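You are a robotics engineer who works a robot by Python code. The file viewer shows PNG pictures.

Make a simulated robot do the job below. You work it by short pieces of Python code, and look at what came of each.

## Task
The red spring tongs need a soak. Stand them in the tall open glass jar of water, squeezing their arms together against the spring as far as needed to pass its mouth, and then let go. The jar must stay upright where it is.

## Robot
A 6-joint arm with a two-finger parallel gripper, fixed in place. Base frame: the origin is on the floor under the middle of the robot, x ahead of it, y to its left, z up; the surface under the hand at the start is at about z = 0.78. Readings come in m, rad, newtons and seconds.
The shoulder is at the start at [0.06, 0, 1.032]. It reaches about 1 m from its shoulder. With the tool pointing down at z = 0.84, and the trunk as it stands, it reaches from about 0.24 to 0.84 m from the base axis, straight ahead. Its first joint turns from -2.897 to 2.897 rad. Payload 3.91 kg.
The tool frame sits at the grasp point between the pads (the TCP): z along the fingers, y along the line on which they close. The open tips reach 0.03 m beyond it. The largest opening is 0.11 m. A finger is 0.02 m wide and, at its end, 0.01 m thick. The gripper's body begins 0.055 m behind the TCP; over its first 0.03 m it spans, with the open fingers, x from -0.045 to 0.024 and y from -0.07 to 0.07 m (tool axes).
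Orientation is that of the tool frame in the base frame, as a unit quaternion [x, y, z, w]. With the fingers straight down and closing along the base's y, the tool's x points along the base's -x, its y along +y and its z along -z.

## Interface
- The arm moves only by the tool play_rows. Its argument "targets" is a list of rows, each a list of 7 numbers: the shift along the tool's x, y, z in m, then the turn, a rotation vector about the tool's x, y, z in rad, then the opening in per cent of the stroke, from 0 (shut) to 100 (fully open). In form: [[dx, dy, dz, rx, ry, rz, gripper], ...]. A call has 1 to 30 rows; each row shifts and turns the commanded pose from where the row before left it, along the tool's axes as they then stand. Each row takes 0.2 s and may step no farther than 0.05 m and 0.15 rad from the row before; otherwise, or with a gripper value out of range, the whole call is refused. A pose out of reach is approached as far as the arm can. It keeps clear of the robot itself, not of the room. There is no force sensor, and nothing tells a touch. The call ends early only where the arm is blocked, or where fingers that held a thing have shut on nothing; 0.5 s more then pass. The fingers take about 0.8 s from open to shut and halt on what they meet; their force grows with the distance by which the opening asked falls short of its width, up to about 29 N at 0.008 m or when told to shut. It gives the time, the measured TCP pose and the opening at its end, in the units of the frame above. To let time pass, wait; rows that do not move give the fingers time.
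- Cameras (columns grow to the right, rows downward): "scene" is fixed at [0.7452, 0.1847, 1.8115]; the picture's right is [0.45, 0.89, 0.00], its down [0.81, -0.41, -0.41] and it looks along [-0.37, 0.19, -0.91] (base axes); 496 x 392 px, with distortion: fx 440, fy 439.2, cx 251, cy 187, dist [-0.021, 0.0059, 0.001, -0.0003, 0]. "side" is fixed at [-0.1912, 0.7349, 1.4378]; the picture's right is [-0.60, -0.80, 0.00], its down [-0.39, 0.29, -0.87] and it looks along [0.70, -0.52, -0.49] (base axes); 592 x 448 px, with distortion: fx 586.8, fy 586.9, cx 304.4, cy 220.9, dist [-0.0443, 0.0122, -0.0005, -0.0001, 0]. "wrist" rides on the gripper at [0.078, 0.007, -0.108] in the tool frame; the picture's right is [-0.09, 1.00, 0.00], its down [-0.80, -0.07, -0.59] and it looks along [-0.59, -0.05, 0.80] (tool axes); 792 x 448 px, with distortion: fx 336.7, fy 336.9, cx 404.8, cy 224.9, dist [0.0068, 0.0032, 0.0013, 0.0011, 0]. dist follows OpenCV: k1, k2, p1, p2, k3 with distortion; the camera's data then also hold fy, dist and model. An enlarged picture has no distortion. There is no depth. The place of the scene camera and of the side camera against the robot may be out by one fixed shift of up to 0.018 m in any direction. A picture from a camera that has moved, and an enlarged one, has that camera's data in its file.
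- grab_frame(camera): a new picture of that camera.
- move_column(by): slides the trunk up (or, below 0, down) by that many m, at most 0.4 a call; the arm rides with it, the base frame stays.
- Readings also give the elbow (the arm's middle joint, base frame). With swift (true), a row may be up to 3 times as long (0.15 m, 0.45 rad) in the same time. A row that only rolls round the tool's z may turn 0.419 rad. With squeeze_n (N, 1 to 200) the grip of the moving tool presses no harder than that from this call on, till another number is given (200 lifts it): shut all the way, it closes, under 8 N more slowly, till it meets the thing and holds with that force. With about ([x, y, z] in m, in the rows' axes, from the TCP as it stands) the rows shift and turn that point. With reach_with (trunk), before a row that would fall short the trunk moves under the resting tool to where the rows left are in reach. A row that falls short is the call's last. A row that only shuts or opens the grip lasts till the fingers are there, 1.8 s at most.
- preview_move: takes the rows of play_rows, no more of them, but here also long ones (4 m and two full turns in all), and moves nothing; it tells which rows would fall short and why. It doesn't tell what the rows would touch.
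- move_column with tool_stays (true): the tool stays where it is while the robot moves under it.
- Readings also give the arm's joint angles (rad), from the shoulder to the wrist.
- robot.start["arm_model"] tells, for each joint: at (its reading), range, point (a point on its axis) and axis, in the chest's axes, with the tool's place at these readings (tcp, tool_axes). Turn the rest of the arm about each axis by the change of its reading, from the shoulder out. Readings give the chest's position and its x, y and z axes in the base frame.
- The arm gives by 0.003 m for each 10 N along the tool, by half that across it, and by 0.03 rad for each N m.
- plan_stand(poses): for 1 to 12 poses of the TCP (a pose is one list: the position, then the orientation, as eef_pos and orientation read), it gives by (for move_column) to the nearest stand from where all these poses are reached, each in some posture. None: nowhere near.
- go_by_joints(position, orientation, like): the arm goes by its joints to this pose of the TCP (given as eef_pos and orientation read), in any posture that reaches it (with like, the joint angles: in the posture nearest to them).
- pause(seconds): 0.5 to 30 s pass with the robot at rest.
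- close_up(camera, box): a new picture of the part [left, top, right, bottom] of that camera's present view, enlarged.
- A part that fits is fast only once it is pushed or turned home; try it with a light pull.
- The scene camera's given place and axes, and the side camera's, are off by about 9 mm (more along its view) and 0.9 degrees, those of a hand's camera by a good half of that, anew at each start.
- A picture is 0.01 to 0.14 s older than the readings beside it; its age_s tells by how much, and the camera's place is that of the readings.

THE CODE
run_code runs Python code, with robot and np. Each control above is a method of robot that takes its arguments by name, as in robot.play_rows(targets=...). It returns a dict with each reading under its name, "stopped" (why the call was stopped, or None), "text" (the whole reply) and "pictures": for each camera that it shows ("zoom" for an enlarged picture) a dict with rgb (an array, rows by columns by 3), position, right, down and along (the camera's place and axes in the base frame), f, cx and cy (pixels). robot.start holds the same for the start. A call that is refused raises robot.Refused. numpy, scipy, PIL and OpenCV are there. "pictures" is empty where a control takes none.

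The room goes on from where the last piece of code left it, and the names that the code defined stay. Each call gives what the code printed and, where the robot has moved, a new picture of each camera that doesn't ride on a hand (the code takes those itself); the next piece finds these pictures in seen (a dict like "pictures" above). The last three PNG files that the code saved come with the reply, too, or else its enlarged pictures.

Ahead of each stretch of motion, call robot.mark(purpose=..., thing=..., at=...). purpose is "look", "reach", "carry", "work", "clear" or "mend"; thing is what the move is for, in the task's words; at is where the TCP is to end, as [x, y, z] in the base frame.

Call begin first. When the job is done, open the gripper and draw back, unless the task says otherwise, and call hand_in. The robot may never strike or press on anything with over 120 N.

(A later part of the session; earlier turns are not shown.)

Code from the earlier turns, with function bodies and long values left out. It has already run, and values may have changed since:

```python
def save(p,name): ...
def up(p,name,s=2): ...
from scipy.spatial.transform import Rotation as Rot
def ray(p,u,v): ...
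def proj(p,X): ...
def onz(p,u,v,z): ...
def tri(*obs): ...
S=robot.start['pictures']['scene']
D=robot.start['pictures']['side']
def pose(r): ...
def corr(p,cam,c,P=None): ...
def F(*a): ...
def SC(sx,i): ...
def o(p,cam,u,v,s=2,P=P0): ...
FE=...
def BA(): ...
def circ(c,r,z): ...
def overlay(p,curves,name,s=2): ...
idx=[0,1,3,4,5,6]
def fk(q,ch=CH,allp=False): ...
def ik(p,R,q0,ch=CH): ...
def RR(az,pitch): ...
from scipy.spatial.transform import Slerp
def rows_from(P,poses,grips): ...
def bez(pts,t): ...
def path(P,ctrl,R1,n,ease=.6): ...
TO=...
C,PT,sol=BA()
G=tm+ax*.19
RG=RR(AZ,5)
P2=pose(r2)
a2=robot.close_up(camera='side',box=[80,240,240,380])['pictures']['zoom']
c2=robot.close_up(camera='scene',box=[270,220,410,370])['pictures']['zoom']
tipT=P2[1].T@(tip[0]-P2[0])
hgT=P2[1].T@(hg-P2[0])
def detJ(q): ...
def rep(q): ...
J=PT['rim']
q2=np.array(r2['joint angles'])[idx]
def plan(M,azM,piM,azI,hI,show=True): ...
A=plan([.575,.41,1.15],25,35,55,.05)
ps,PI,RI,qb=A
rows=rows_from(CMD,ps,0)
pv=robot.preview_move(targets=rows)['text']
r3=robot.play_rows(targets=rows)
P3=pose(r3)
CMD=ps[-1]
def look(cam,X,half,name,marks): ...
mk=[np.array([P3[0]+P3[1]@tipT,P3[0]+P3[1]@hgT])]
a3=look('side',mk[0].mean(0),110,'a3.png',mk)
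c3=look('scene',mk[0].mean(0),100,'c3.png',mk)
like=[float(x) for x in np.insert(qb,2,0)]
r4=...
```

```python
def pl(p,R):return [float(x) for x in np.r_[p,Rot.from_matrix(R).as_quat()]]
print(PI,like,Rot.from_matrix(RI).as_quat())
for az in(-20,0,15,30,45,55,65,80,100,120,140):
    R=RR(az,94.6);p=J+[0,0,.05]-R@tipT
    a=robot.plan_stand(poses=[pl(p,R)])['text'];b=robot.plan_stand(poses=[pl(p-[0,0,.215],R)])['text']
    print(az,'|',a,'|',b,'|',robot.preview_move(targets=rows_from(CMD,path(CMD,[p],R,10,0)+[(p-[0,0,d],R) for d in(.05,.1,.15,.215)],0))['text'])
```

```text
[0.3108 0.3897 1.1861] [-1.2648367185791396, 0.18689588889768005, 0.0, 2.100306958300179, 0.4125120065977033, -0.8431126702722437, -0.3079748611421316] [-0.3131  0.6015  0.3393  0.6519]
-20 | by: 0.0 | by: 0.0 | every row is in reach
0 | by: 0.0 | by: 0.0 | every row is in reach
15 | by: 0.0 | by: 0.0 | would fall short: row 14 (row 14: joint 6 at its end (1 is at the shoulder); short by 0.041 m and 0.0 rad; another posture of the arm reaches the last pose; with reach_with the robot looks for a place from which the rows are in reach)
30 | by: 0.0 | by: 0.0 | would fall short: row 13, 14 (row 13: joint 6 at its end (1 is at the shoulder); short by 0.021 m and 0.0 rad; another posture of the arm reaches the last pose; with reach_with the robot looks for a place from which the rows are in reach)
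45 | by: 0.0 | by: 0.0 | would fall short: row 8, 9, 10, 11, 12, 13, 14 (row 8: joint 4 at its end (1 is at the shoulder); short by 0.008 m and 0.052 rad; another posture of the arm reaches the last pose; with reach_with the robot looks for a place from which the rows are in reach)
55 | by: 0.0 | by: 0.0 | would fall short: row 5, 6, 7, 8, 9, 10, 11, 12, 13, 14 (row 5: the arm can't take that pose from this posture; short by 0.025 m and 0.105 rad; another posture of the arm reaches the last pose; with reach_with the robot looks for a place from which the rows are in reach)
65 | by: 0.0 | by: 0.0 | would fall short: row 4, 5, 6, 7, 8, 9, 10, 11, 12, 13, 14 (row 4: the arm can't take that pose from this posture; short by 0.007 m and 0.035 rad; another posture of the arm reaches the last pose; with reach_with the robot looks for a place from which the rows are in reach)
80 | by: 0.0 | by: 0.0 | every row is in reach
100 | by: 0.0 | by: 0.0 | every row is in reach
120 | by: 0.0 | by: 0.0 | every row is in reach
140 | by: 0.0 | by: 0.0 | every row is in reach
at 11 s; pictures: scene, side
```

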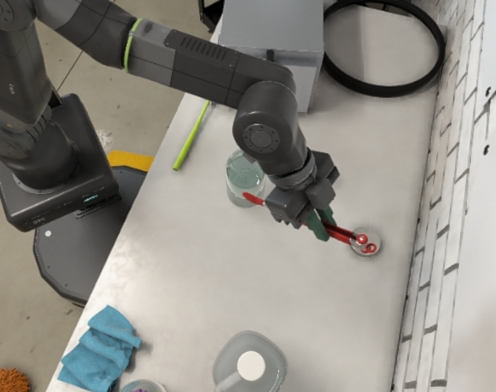

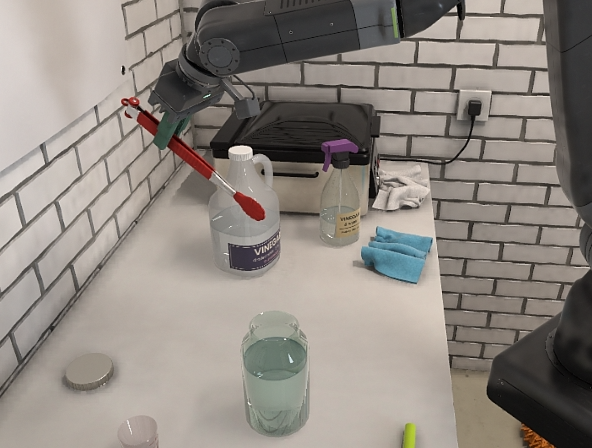

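```python
q3=np.array(r3['joint angles'])[idx]
for az in(80,90,100,120):
    R=RR(az,94.6);p=J+[0,0,.04]-R@tipT;q=q3;print('az',az)
    for i,(a,b) in enumerate(path(CMD,[p],R,60,0)+[(p-[0,0,d],R) for d in np.linspace(0,.205,13)[1:]]):
        q,e=ik(a,b,q)
        if i%6==5:print(round(e,4),end=' ');rep(q)
```

```text
az 80
0.0 [-0.85  0.5   1.34 -0.3   0.63  0.52] [0.549 0.408 1.153] tip [0.424 0.343 1.025] jar 0.121 wall 0.185 det 0.0449
0.0 [-0.86  0.43  1.48 -0.28  0.45  0.48] [0.524 0.405 1.155] tip [0.413 0.342 1.014] jar 0.112 wall 0.208 det 0.03
0.0 [-0.87  0.37  1.59 -0.22  0.27  0.39] [0.498 0.403 1.158] tip [0.402 0.343 1.005] jar 0.103 wall 0.233 det 0.0168
0.0 [-0.88  0.31  1.66  0.05  0.14  0.09] [0.473 0.401 1.16 ] tip [0.392 0.347 0.997] jar 0.093 wall 0.259 det 0.0085
0.0 [-0.82  0.26  1.64  0.88  0.18 -0.8 ] [0.447 0.398 1.163] tip [0.382 0.352 0.99 ] jar 0.081 wall 0.286 det 0.0108
0.0 [-0.71  0.23  1.68  1.56  0.33 -1.54] [0.422 0.396 1.166] tip [0.372 0.36  0.986] jar 0.069 wall 0.314 det 0.017
0.0 [-0.64  0.22  1.77  1.87  0.51 -1.92] [0.396 0.394 1.168] tip [0.361 0.37  0.983] jar 0.054 wall 0.343 det 0.0228
0.0 [-0.6   0.22  1.84  2.02  0.7  -2.14] [0.37  0.391 1.171] tip [0.349 0.381 0.982] jar 0.038 wall 0.373 det 0.0272
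0.0 [-0.58  0.24  1.91  2.1   0.88 -2.29] [0.345 0.389 1.174] tip [0.336 0.394 0.983] jar 0.02 wall 0.404 det 0.0301
0.0 [-0.57  0.26  1.95  2.14  1.05 -2.4 ] [0.319 0.387 1.176] tip [0.322 0.407 0.987] jar 0.0 wall 0.435 det 0.0319
0.0 [-0.55  0.58  2.04  2.26  1.3  -2.74] [0.319 0.387 1.074] tip [0.322 0.407 0.884] jar 0.0 wall 0.435 det 0.0334
0.0 [-0.55  0.94  2.02  2.29  1.53 -3.  ] [0.319 0.387 0.971] tip [0.322 0.407 0.782] jar 0.0 wall 0.435 det 0.0363
az 90
0.0 [-0.84  0.5   1.34 -0.26  0.63  0.48] [0.55  0.408 1.153] tip [0.425 0.342 1.025] jar 0.122 wall 0.185 det 0.0451
0.0 [-0.85  0.43  1.46 -0.17  0.46  0.36] [0.525 0.405 1.155] tip [0.414 0.34  1.015] jar 0.114 wall 0.207 det 0.0311
0.0 [-0.85  0.37  1.54  0.05  0.32  0.11] [0.499 0.403 1.158] tip [0.404 0.34  1.005] jar 0.106 wall 0.231 det 0.0207
0.0 [-0.82  0.31  1.57  0.51  0.27 -0.4 ] [0.474 0.401 1.16 ] tip [0.394 0.343 0.997] jar 0.097 wall 0.257 det 0.0172
0.0 [-0.74  0.27  1.6   1.11  0.34 -1.06] [0.449 0.398 1.163] tip [0.384 0.349 0.991] jar 0.085 wall 0.284 det 0.0202
0.0 [-0.66  0.26  1.66  1.52  0.49 -1.53] [0.424 0.396 1.166] tip [0.374 0.357 0.986] jar 0.072 wall 0.313 det 0.0256
0.0 [-0.6   0.25  1.73  1.74  0.66 -1.82] [0.399 0.394 1.168] tip [0.363 0.367 0.983] jar 0.057 wall 0.342 det 0.031
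0.0 [-0.56  0.26  1.79  1.86  0.85 -2.02] [0.373 0.391 1.171] tip [0.351 0.379 0.982] jar 0.04 wall 0.372 det 0.0352
0.0 [-0.54  0.29  1.83  1.93  1.02 -2.16] [0.348 0.389 1.174] tip [0.337 0.393 0.984] jar 0.021 wall 0.403 det 0.0383
0.0 [-0.53  0.32  1.86  1.96  1.19 -2.28] [0.323 0.387 1.176] tip [0.322 0.407 0.987] jar 0.0 wall 0.434 det 0.0404
0.0 [-0.51  0.6   1.94  2.05  1.36 -2.61] [0.323 0.387 1.074] tip [0.322 0.407 0.884] jar 0.0 wall 0.434 det 0.0412
0.0 [-0.51  0.93  1.92  2.08  1.5  -2.88] [0.323 0.387 0.971] tip [0.322 0.407 0.782] jar 0.0 wall 0.434 det 0.0439
az 100
0.0 [-0.84  0.5   1.33 -0.23  0.63  0.44] [0.55  0.408 1.153] tip [0.425 0.34  1.026] jar 0.123 wall 0.184 det 0.0455
0.0 [-0.83  0.43  1.43 -0.06  0.47  0.24] [0.525 0.405 1.155] tip [0.415 0.337 1.016] jar 0.117 wall 0.206 det 0.0329
0.0 [-0.82  0.37  1.5   0.25  0.37 -0.12] [0.5   0.403 1.158] tip [0.406 0.337 1.006] jar 0.109 wall 0.23 det 0.0253
0.0 [-0.76  0.32  1.53  0.74  0.38 -0.66] [0.476 0.401 1.16 ] tip [0.396 0.34  0.998] jar 0.1 wall 0.256 det 0.0247
0.0 [-0.68  0.29  1.57  1.19  0.48 -1.17] [0.451 0.399 1.163] tip [0.387 0.346 0.992] jar 0.089 wall 0.283 det 0.0288
0.0 [-0.61  0.29  1.62  1.48  0.64 -1.53] [0.426 0.396 1.166] tip [0.377 0.354 0.987] jar 0.076 wall 0.311 det 0.0345
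0.0 [-0.56  0.29  1.68  1.65  0.82 -1.76] [0.401 0.394 1.168] tip [0.365 0.365 0.984] jar 0.061 wall 0.341 det 0.0399
0.0 [-0.53  0.31  1.72  1.75  1.   -1.94] [0.376 0.392 1.171] tip [0.353 0.378 0.983] jar 0.043 wall 0.372 det 0.0444
0.0 [-0.51  0.34  1.75  1.8   1.17 -2.07] [0.351 0.389 1.174] tip [0.338 0.392 0.984] jar 0.023 wall 0.403 det 0.0477
0.0 [-0.51  0.38  1.77  1.82  1.34 -2.19] [0.326 0.387 1.176] tip [0.322 0.407 0.987] jar 0.0 wall 0.434 det 0.0502
0.0 [-0.5   0.63  1.83  1.88  1.43 -2.5 ] [0.326 0.387 1.074] tip [0.322 0.407 0.884] jar 0.0 wall 0.434 det 0.0505
0.0 [-0.49  0.93  1.81  1.9   1.52 -2.76] [0.326 0.387 0.971] tip [0.322 0.407 0.782] jar 0.0 wall 0.434 det 0.0529
az 120
0.0 [-0.83  0.5   1.31 -0.15  0.65  0.35] [0.551 0.408 1.153] tip [0.426 0.338 1.027] jar 0.125 wall 0.183 det 0.0466
0.0 [-0.8   0.43  1.39  0.13  0.53  0.03] [0.527 0.406 1.155] tip [0.417 0.333 1.018] jar 0.121 wall 0.203 det 0.0376
0.0 [-0.75  0.38  1.43  0.54  0.51 -0.43] [0.502 0.404 1.158] tip [0.409 0.332 1.009] jar 0.115 wall 0.227 det 0.0355
0.0 [-0.67  0.36  1.46  0.94  0.59 -0.9 ] [0.478 0.402 1.16 ] tip [0.401 0.334 1.001] jar 0.108 wall 0.252 det 0.0392
0.0 [-0.6   0.35  1.49  1.23  0.74 -1.26] [0.454 0.4   1.163] tip [0.392 0.34  0.994] jar 0.097 wall 0.28 det 0.0456
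0.0 [-0.54  0.36  1.53  1.42  0.92 -1.51] [0.43  0.398 1.166] tip [0.382 0.349 0.988] jar 0.084 wall 0.309 det 0.0525
0.0 [-0.5   0.39  1.55  1.52  1.11 -1.69] [0.406 0.396 1.168] tip [0.37  0.361 0.985] jar 0.067 wall 0.339 det 0.0586
0.0 [-0.49  0.43  1.56  1.59  1.29 -1.84] [0.381 0.394 1.171] tip [0.357 0.375 0.983] jar 0.048 wall 0.37 det 0.0635
0.0 [-0.49  0.47  1.56  1.62  1.46 -1.95] [0.357 0.392 1.174] tip [0.341 0.39  0.984] jar 0.025 wall 0.402 det 0.0671
0.0 [-0.51  0.51  1.55  1.63  1.62 -2.06] [0.333 0.39  1.176] tip [0.322 0.407 0.987] jar 0.0 wall 0.433 det 0.0694
0.0 [-0.51  0.72  1.6   1.62  1.64 -2.32] [0.333 0.39  1.074] tip [0.322 0.407 0.884] jar 0.0 wall 0.433 det 0.0697
0.0 [-0.51  0.97  1.58  1.61  1.64 -2.55] [0.333 0.39  0.971] tip [0.322 0.407 0.782] jar 0.0 wall 0.433 det 0.0717
at 11 s; pictures: none, as the robot has not moved
```

```python
RI=RR(103,94.6);PI=J+[0,0,.035]-RI@tipT
ps=path(CMD,[(CMD[0]+PI)/2+[-.03,0,.02],PI],RI,18,.5)
rows=rows_from(CMD,ps,0);q=q3
for i,(a,b) in enumerate(ps):
    q,e=ik(a,b,q)
    if i%2:rep(q)
low=PI-[0,0,.203]
pv=robot.preview_move(targets=rows_from(CMD,ps+[(low,RI),(low-RI[:,2]*.09+[0,0,.03],RI)],0))['text'];print(pv,max(np.linalg.norm(r[:3]) for r in rows),max(np.linalg.norm(r[3:6]) for r in rows))
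assert 'every row is in reach' in pv and min((a+b@tipT)[2] for a,b in ps)>J[2]+.03
robot.mark(purpose='carry',thing='red spring tongs',at=[float(x) for x in PI])
r4=robot.play_rows(targets=rows);print(r4['text'],PI)
P4=pose(r4);CMD=(PI,RI)
mk=[np.array([P4[0]+P4[1]@tipT,P4[0]+P4[1]@hgT]),circ(J,.0335,J[2])[::3]]
a4=look('side',J+[0,0,.13],150,'a4.png',mk);c4=look('scene',J+[0,0,.13],65,'c4.png',mk)
a4b=look('side',J+[0,0,.04],55,'a4b.png',mk)
```

```text
[-0.84  0.51  1.3  -0.25  0.69  0.47] [0.553 0.408 1.154] tip [0.424 0.342 1.031] jar 0.122 wall 0.181 det 0.0493
[-0.84  0.43  1.42 -0.11  0.52  0.3 ] [0.523 0.406 1.159] tip [0.409 0.337 1.023] jar 0.112 wall 0.206 det 0.0359
[-0.83  0.35  1.51  0.24  0.39 -0.1 ] [0.489 0.403 1.165] tip [0.394 0.336 1.014] jar 0.101 wall 0.237 det 0.0258
[-0.75  0.28  1.55  0.88  0.42 -0.81] [0.454 0.4   1.169] tip [0.38  0.341 1.004] jar 0.088 wall 0.274 det 0.0258
[-0.64  0.26  1.62  1.38  0.61 -1.4 ] [0.419 0.397 1.172] tip [0.366 0.351 0.995] jar 0.072 wall 0.312 det 0.0329
[-0.56  0.28  1.68  1.63  0.85 -1.75] [0.388 0.394 1.173] tip [0.353 0.365 0.988] jar 0.053 wall 0.351 det 0.0406
[-0.52  0.32  1.72  1.74  1.08 -1.96] [0.362 0.391 1.173] tip [0.341 0.381 0.984] jar 0.033 wall 0.385 det 0.0466
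[-0.51  0.37  1.74  1.78  1.26 -2.09] [0.341 0.389 1.172] tip [0.33  0.396 0.982] jar 0.014 wall 0.414 det 0.0507
[-0.5   0.41  1.74  1.79  1.38 -2.18] [0.327 0.387 1.171] tip [0.322 0.407 0.982] jar 0.0 wall 0.434 det 0.0532
every row is in reach 0.017948125830539383 0.11508611287666697
time_s: 15.6
eef_pos: [0.326, 0.3869, 1.17]
orientation: [-0.531, 0.42, 0.576, 0.458]
opening: 0.0128
joint angles: [-0.499, 0.408, 0.0, 1.742, 1.791, 1.393, -2.183]
elbow: [0.1723, 0.0606, 1.445]
joints allow a turn about the tool's z of: [5.061, -0.698]
trunk travel left (down, up): [-0.447, 0.093]
chest position: [0.001, -0.0007, 1.0311]
chest axes: [[1.0, 0.0, -0.0006], [0.0, 1.0, -0.0008], [0.0006, 0.0008, 1.0]] [0.3275 0.3873 1.1711]
at 16 s; pictures: scene, side, a4.png, c4.png, a4b.png
```

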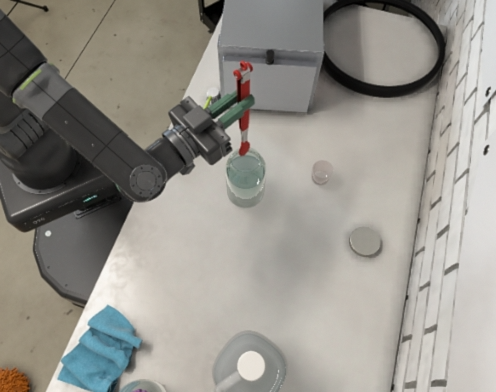

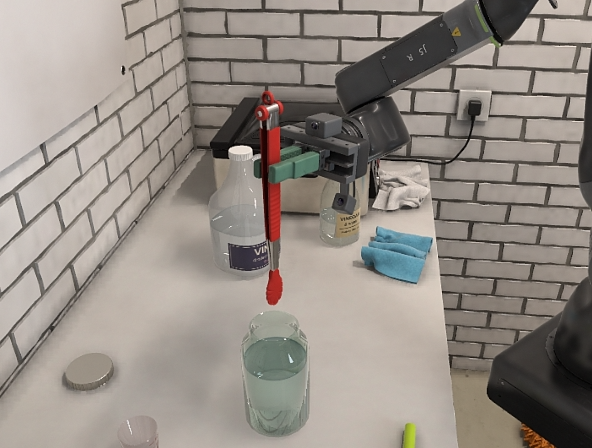

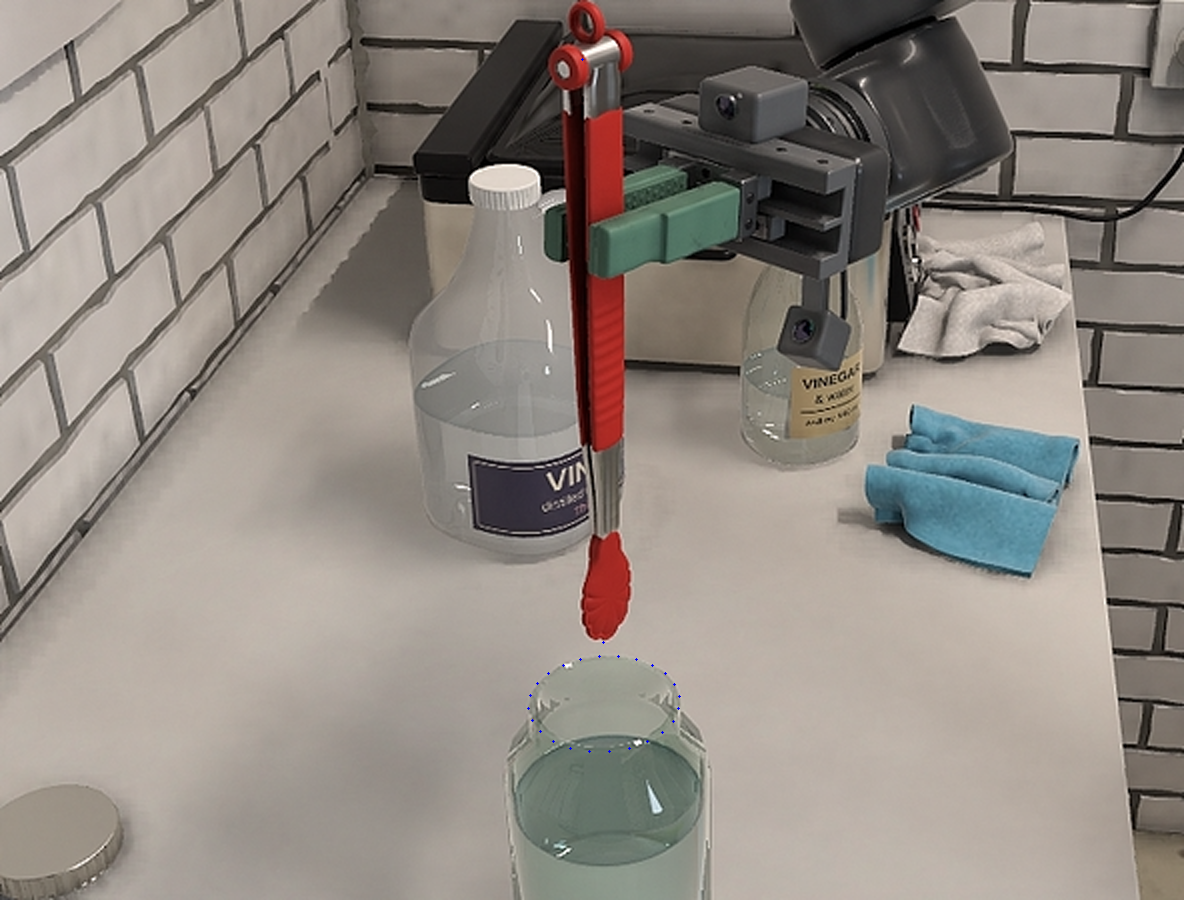

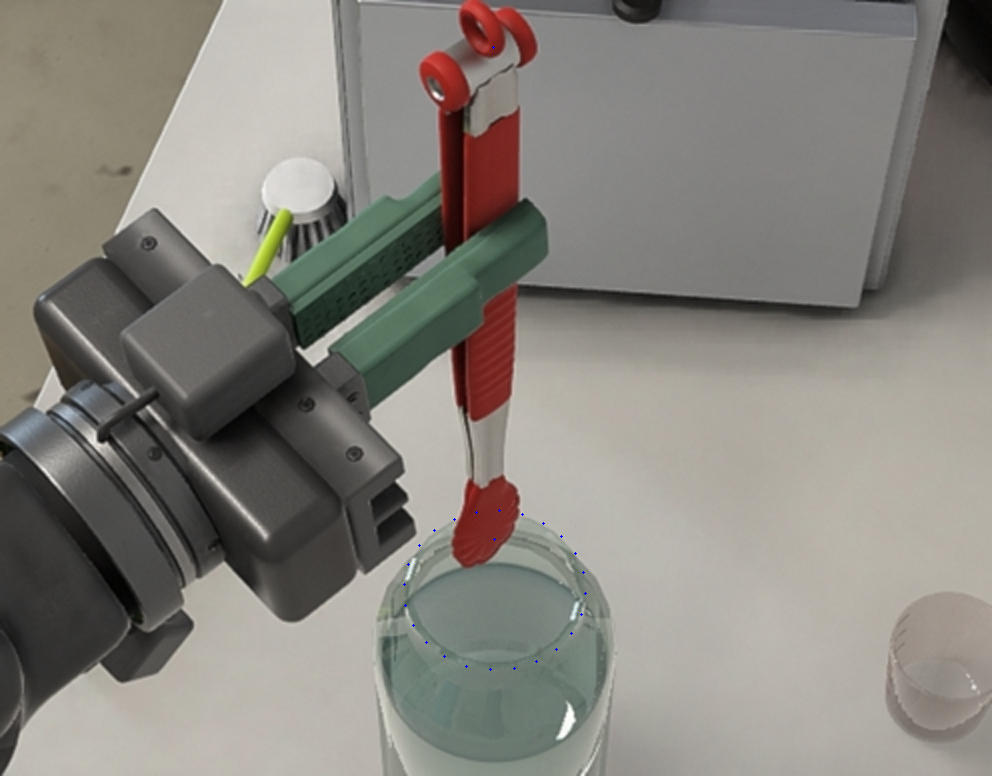

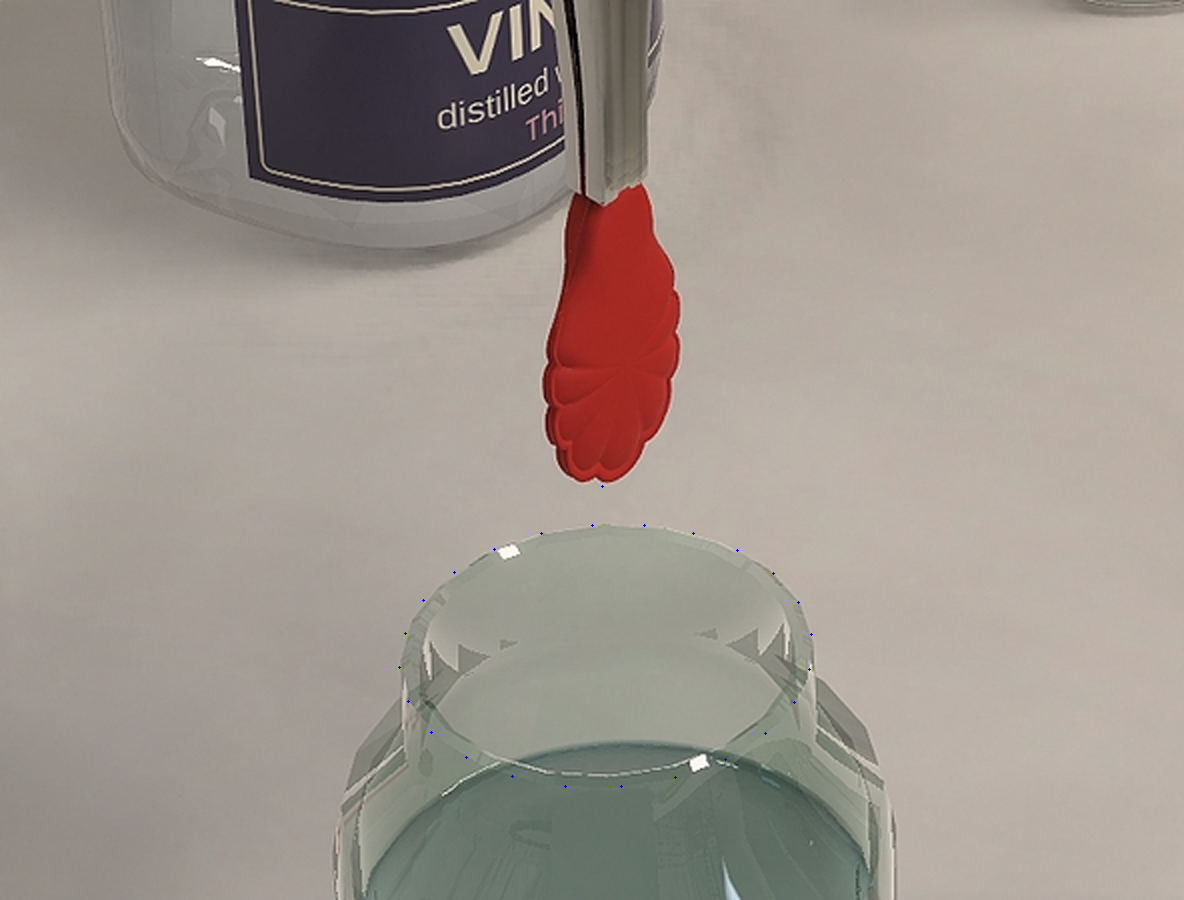

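```python
for p,cam,P,sx,lst in[(c4,'scene',P4,-1,[(0,148,243),(2,306,404),(3,353,453)]),(a4,'side',P4,-1,[(0,822,161),(1,780,150),(2,684,121),(3,649,111)]),
 (c3,'scene',P3,-1,[(0,643,218),(2,538,356),(3,506,398)]),(a3,'side',P3,1,[(0,528,268),(1,566,248),(2,657,206),(3,691,190)]),
 (a2,'side',P2,1,[(0,273,258),(1,344,228),(3,576,130)])]:
    for i,u,v in lst:TO.append((p,cam,P,SC(sx,i),u/2,v/2,1.5))
FE['tip4']=[o(c4,'scene',476/2,562/2),o(a4b,'side',601/2,479/2,3)]
FE['ring4']=[o(c4,'scene',481/2,27/2),o(a4,'side',586/2,21/2,1)]
FE['tip3']=[o(c3,'scene',286/2,296/2),o(a3,'side',874/2,679/2)]
FE['tip2']=[o(c2,'scene',289/2,136/2),o(a2,'side',773/2,719/2)]
FE['ring3']=[o(c3,'scene',782/2,503/2),o(a3,'side',311/2,201/2)]
C,PT,sol=BA()
for n,P in(('tip2',P2),('tip3',P3),('tip4',P4),('ring3',P3),('ring4',P4)):print(n,P[1].T@(PT[n]-P[0]))
J=PT['rim']
cs=[circ(J,.033,J[2]),circ(J,.030,J[2]),circ(J,.041,.778),circ(J,.046,.785)]
jj1=robot.close_up(camera='scene',box=[205,138,290,215])['pictures']['zoom'];jj2=robot.close_up(camera='side',box=[215,350,340,445])['pictures']['zoom']
overlay(corr(jj1,'scene',C),cs,'o1.png');overlay(corr(jj2,'side',C),cs,'o2.png')
w4=robot.grab_frame(camera='wrist')['pictures']['wrist'];up(w4,'w4.png')
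```

```text
rms 0.6505860733789586 max 2.921444089921965
[[ 0.0013 -0.0006 -0.0175]
 [ 0.0237  0.0199 -0.0126]
 [-0.0029  0.0027  0.0084]
 [-0.0019 -0.0124 -0.0015]
 [ 0.0025  0.0011 -0.0021]
 [ 0.01    0.0062  0.0067]
 [-0.0032  0.0049 -0.0018]] [ 0.0235  0.0458  0.0252 -0.0643]
rim [0.3207 0.4094 0.9482] [0.0012 0.0012 0.0013]
hinge [0.7738 0.4785 0.8087] [0.0016 0.0007 0.0018]
tipA [0.5167 0.4234 0.7924] [0.0014 0.0012 0.0022]
tipB [0.5109 0.49   0.7931] [0.0014 0.0013 0.0022]
neckA [0.5716 0.4317 0.798 ] [0.0015 0.0011 0.0019]
neckB [0.5669 0.4886 0.7983] [0.0015 0.0011 0.0019]
gripA [0.6156 0.4398 0.8015] [0.0014 0.0009 0.0015]
gripB [0.6122 0.488  0.8022] [0.0014 0.0008 0.0016]
lid [0.5727 0.6013 0.7939] [0.0015 0.0012 0.0021]
cap [0.7044 0.2201 1.0288] [0.0016 0.0014 0.0022]
endA [0.7564 0.4688 0.8028] [0.0017 0.0007 0.0019]
endB [0.755  0.4854 0.8026] [0.0016 0.0006 0.0018]
tip4 [0.3251 0.4047 0.9781] [0.0015 0.0016 0.0014]
ring4 [0.3228 0.4039 1.2562] [0.0013 0.0011 0.0009]
tip3 [0.4319 0.3468 1.0408] [0.0018 0.0015 0.0017]
tip2 [0.5119 0.4559 0.7913] [0.0019 0.0012 0.002 ]
ring3 [0.6517 0.4442 1.1791] [0.0016 0.0013 0.0015]
tip2 [0.1906 0.0017 0.0049]
tip3 [0.1908 0.0037 0.0008]
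tip4 [ 0.1927 -0.0027  0.0015]
ring3 [-0.0855 -0.0014  0.0245]
ring4 [-0.0844 -0.001   0.0244]
at 16 s; pictures: o1.png, o2.png, w4.png
```

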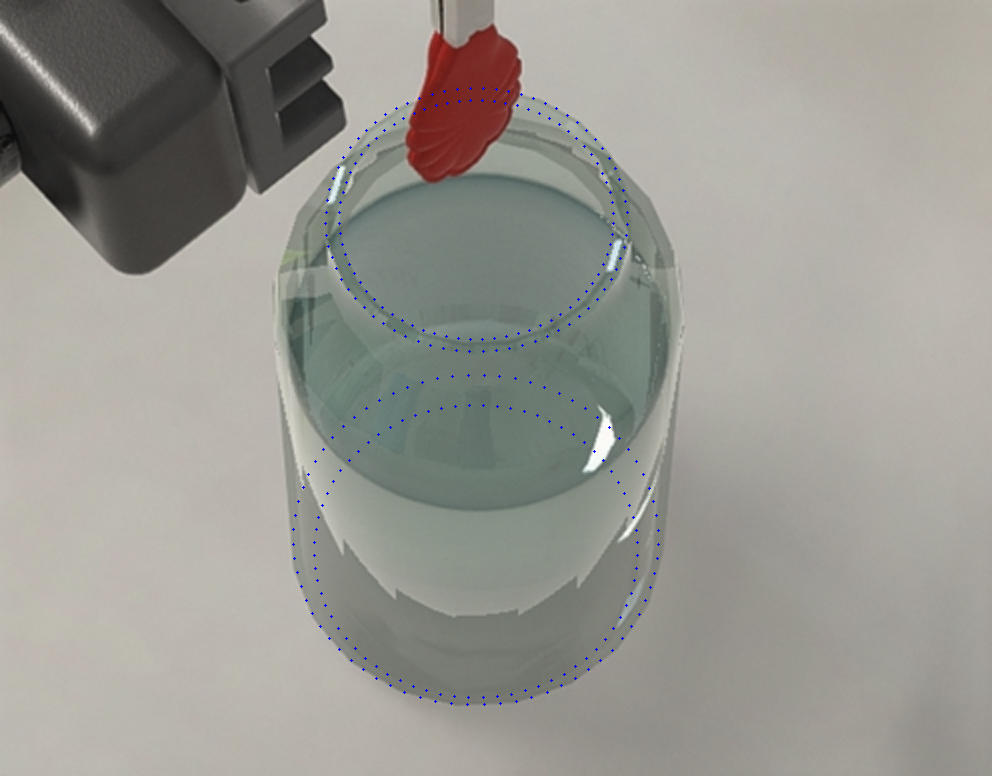

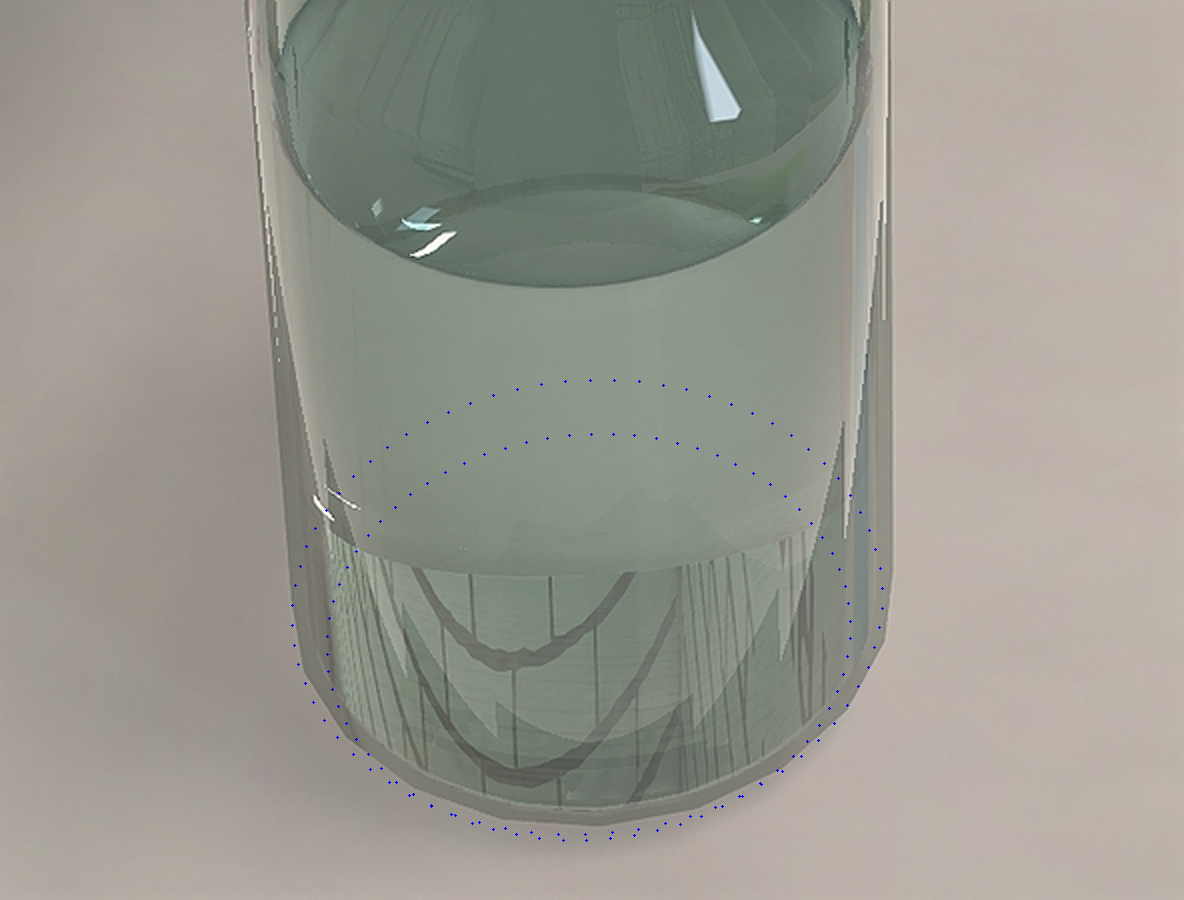

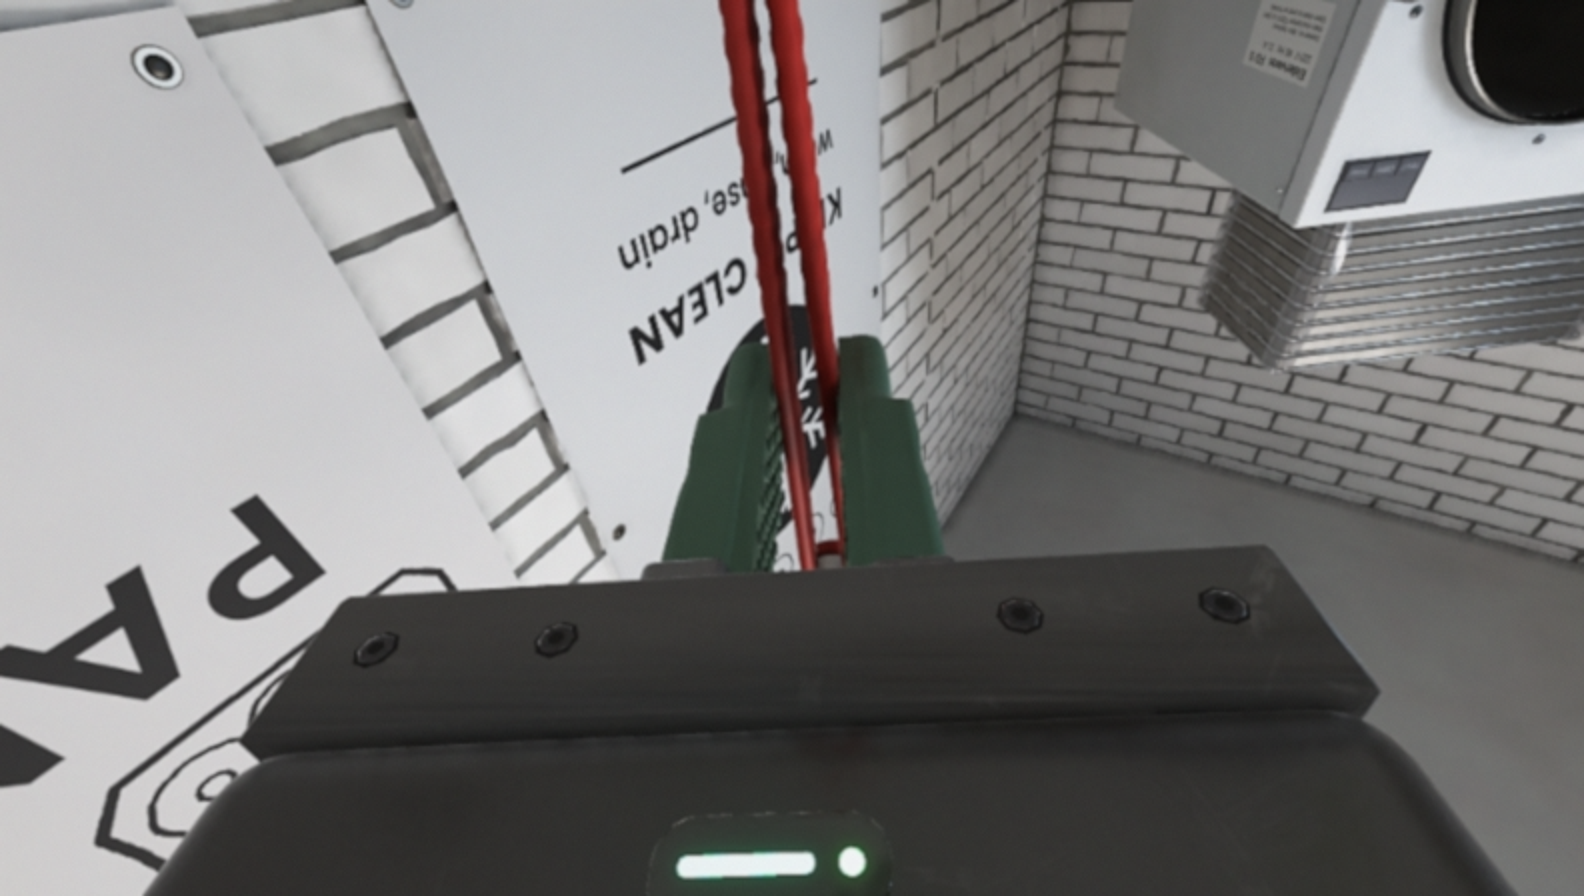

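```python
sh=np.array([-.003,.004,0]);LOW=PI+sh-[0,0,.194]
dz=np.cumsum([.008,.014,.018,.021,.022,.022,.021,.019,.016,.013,.009,.006,.003,.002]);print(dz[-1])
ps=[(PI+sh*min(1,d/.022)-[0,0,d],RI) for d in dz]
rows=rows_from(CMD,ps,0)
pv=robot.preview_move(targets=rows)['text'];assert 'every row is in reach' in pv,pv
robot.mark(purpose='carry',thing='red spring tongs',at=[float(x) for x in LOW])
r5=robot.play_rows(targets=rows);print(r5['text'],LOW)
P5=pose(r5);CMD=ps[-1]
ringT=P4[1].T@(PT['ring4']-P4[0]);tipT=np.array([.1915,0,.002])
mk=[np.array([P5[0]+P5[1]@tipT,P5[0]+P5[1]@ringT]),circ(J,.033,J[2])[::3]];print(mk[0])
a5=look('side',J+[0,0,-.02],115,'a5.png',mk);c5=look('scene',J+[0,0,0],55,'c5.png',mk)
w5=robot.grab_frame(camera='wrist')['pictures']['wrist'];up(w5,'w5.png')
```

```text
0.194
time_s: 18.6
eef_pos: [0.3236, 0.3896, 0.9769]
orientation: [-0.531, 0.421, 0.576, 0.457]
opening: 0.0128
joint angles: [-0.501, 0.913, 0.0, 1.785, 1.852, 1.531, -2.717]
elbow: [0.331, 0.149, 1.3346]
joints allow a turn about the tool's z of: [5.585, -0.175]
trunk travel left (down, up): [-0.447, 0.093]
chest position: [0.0014, -0.0005, 1.0311]
chest axes: [[1.0, 0.0, -0.0011], [0.0, 1.0, -0.001], [0.0011, 0.001, 1.0]] [0.3245 0.3913 0.9771]
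[[0.3197 0.4067 0.7862]
 [0.3205 0.4068 1.063 ]]
at 19 s; pictures: scene, side, a5.png, c5.png, w5.png
```

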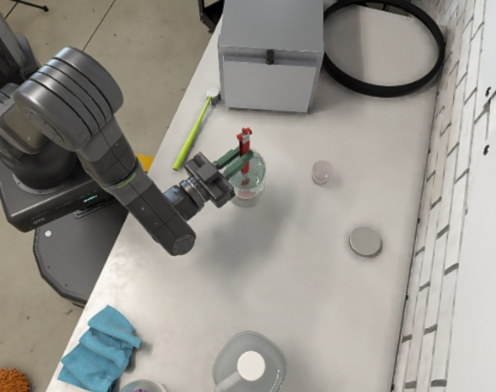

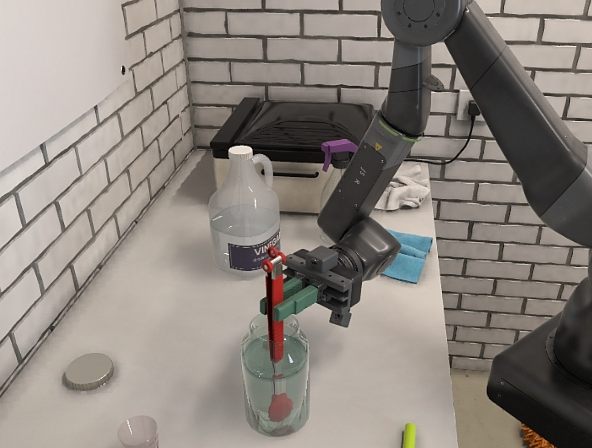

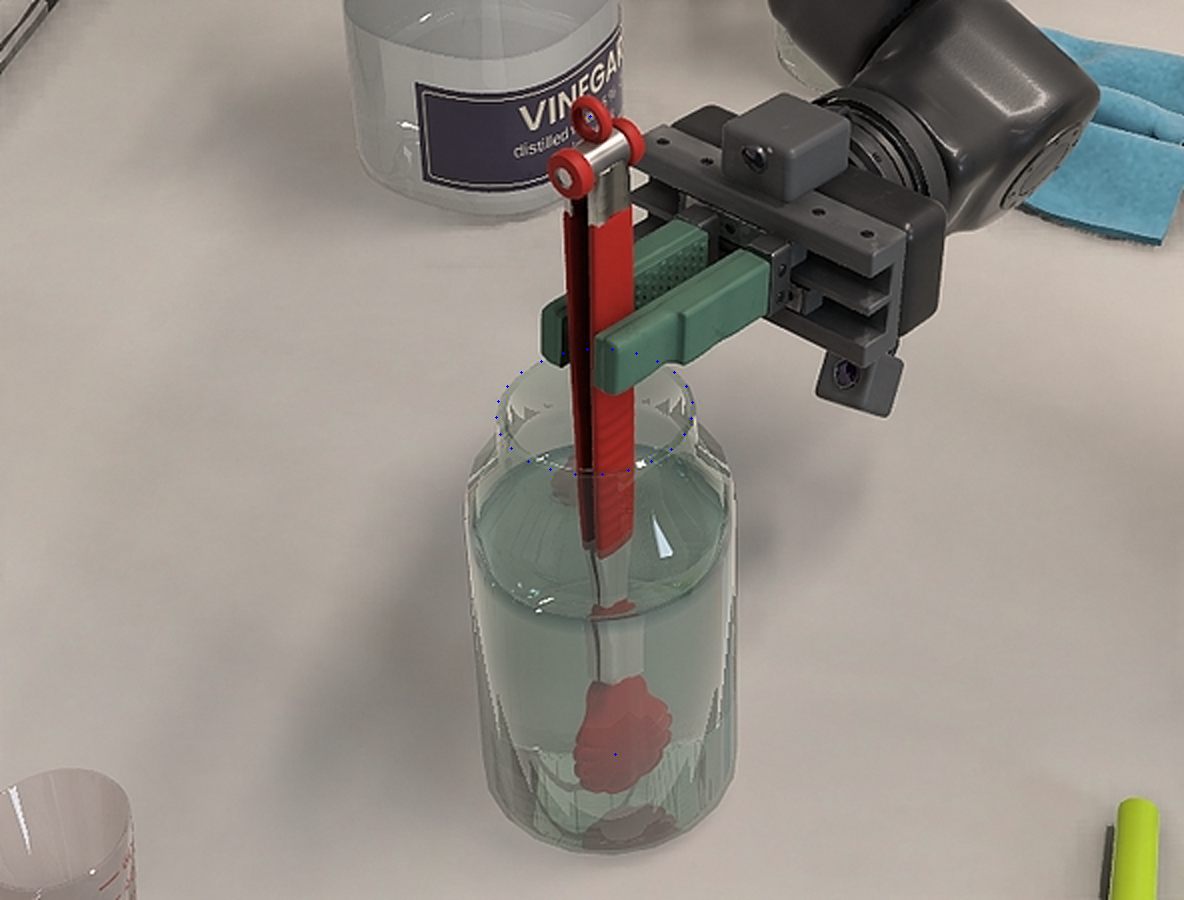

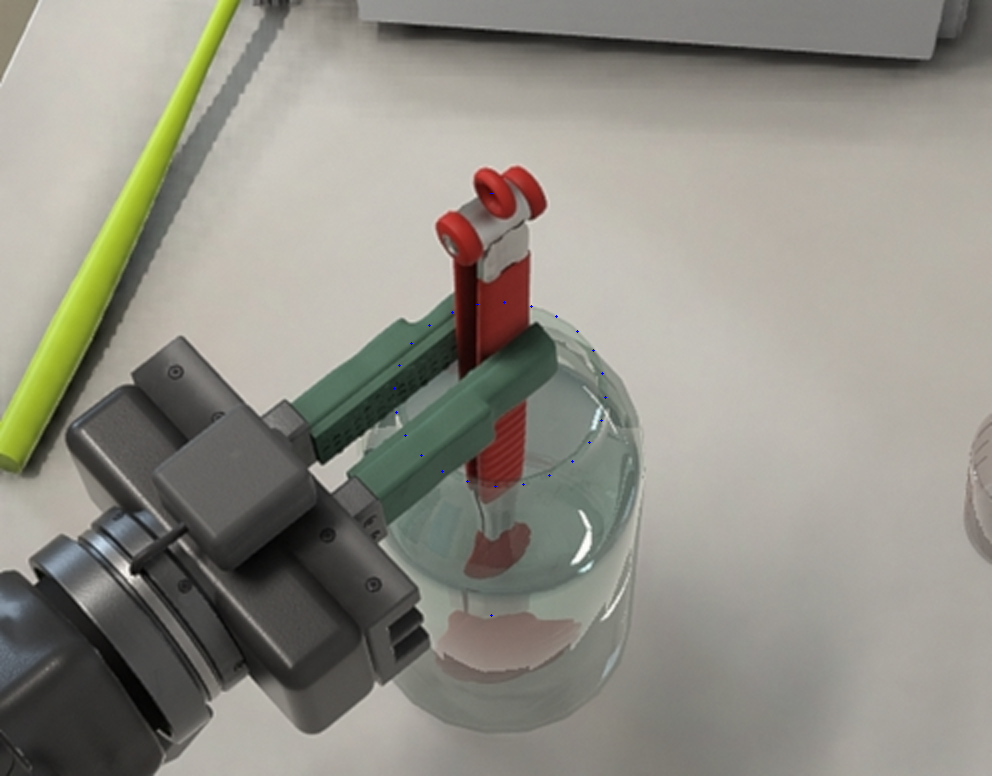

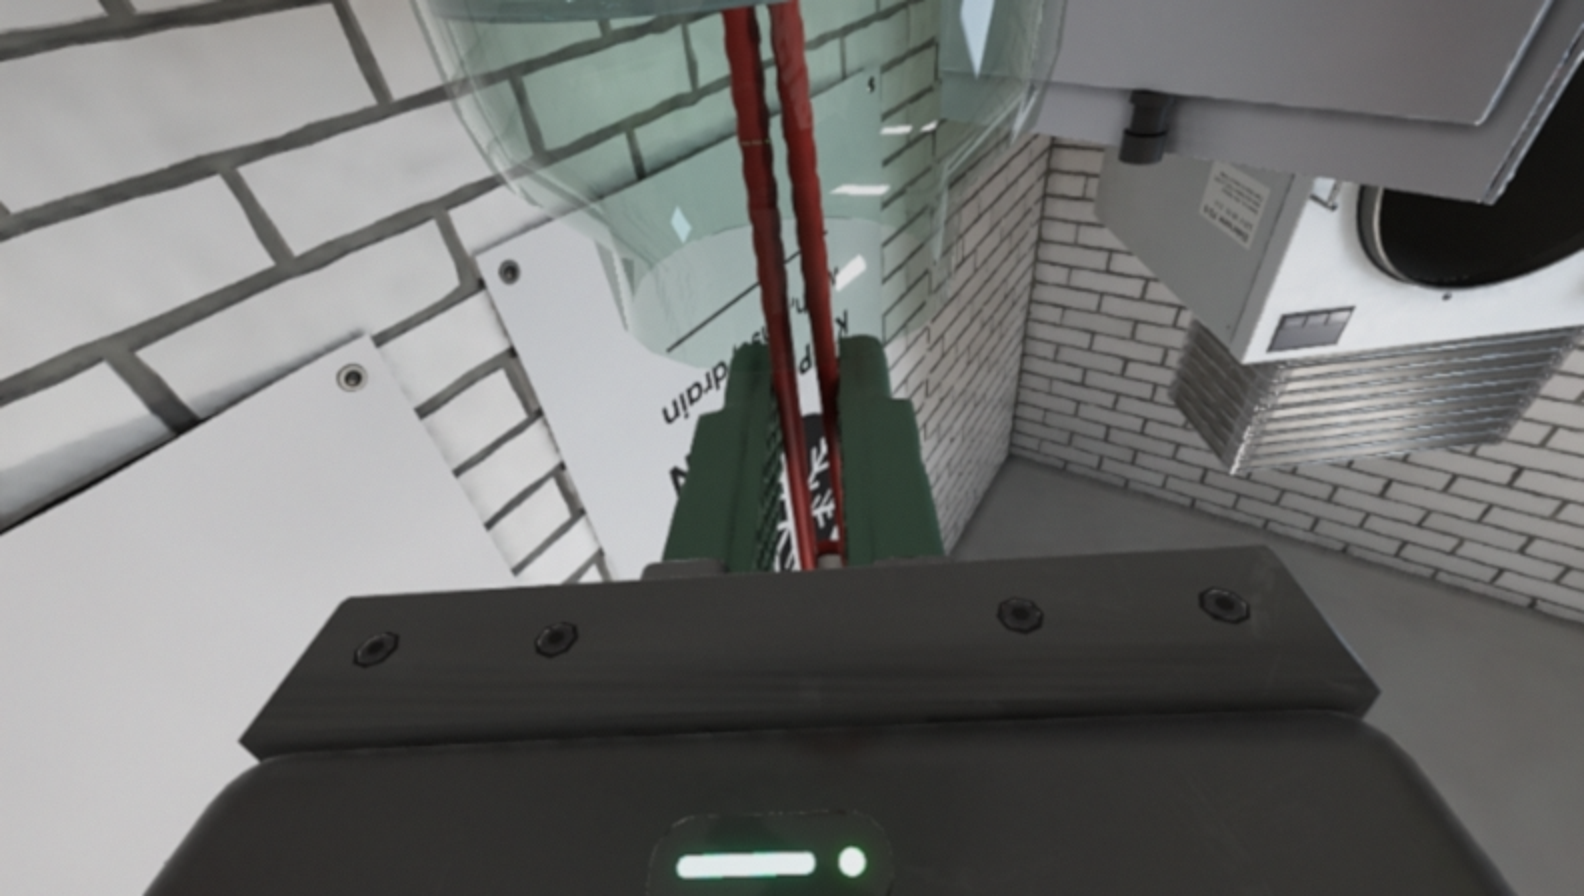

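```python
END=LOW-[0,0,.002]
gs=[0,10,14,18,22,26,31,40,52,65]
ps=[(END,RI)]*len(gs)
rows=rows_from(CMD,ps,gs)
robot.mark(purpose='clear',thing='red spring tongs',at=[float(x) for x in END])
r6=robot.play_rows(targets=rows);print(r6['text'])
P6=pose(r6);CMD=ps[-1]
a6=look('side',J+[0,0,-.02],115,'a6.png',mk);c6=look('scene',J+[0,0,0],55,'c6.png',mk)
w6=robot.grab_frame(camera='wrist')['pictures']['wrist'];up(w6,'w6.png')
```

```text
time_s: 22.5
eef_pos: [0.3235, 0.3911, 0.9747]
orientation: [-0.531, 0.423, 0.575, 0.456]
opening: 0.0714
joint angles: [-0.501, 0.918, 0.0, 1.785, 1.852, 1.531, -2.719]
elbow: [0.3355, 0.1482, 1.3332]
joints allow a turn about the tool's z of: [5.585, -0.175]
trunk travel left (down, up): [-0.447, 0.093]
chest position: [0.0013, -0.0005, 1.0311]
chest axes: [[1.0, 0.0, -0.001], [0.0, 1.0, -0.001], [0.001, 0.001, 1.0]]
at 22 s; pictures: scene, side, a6.png, c6.png, w6.png
```

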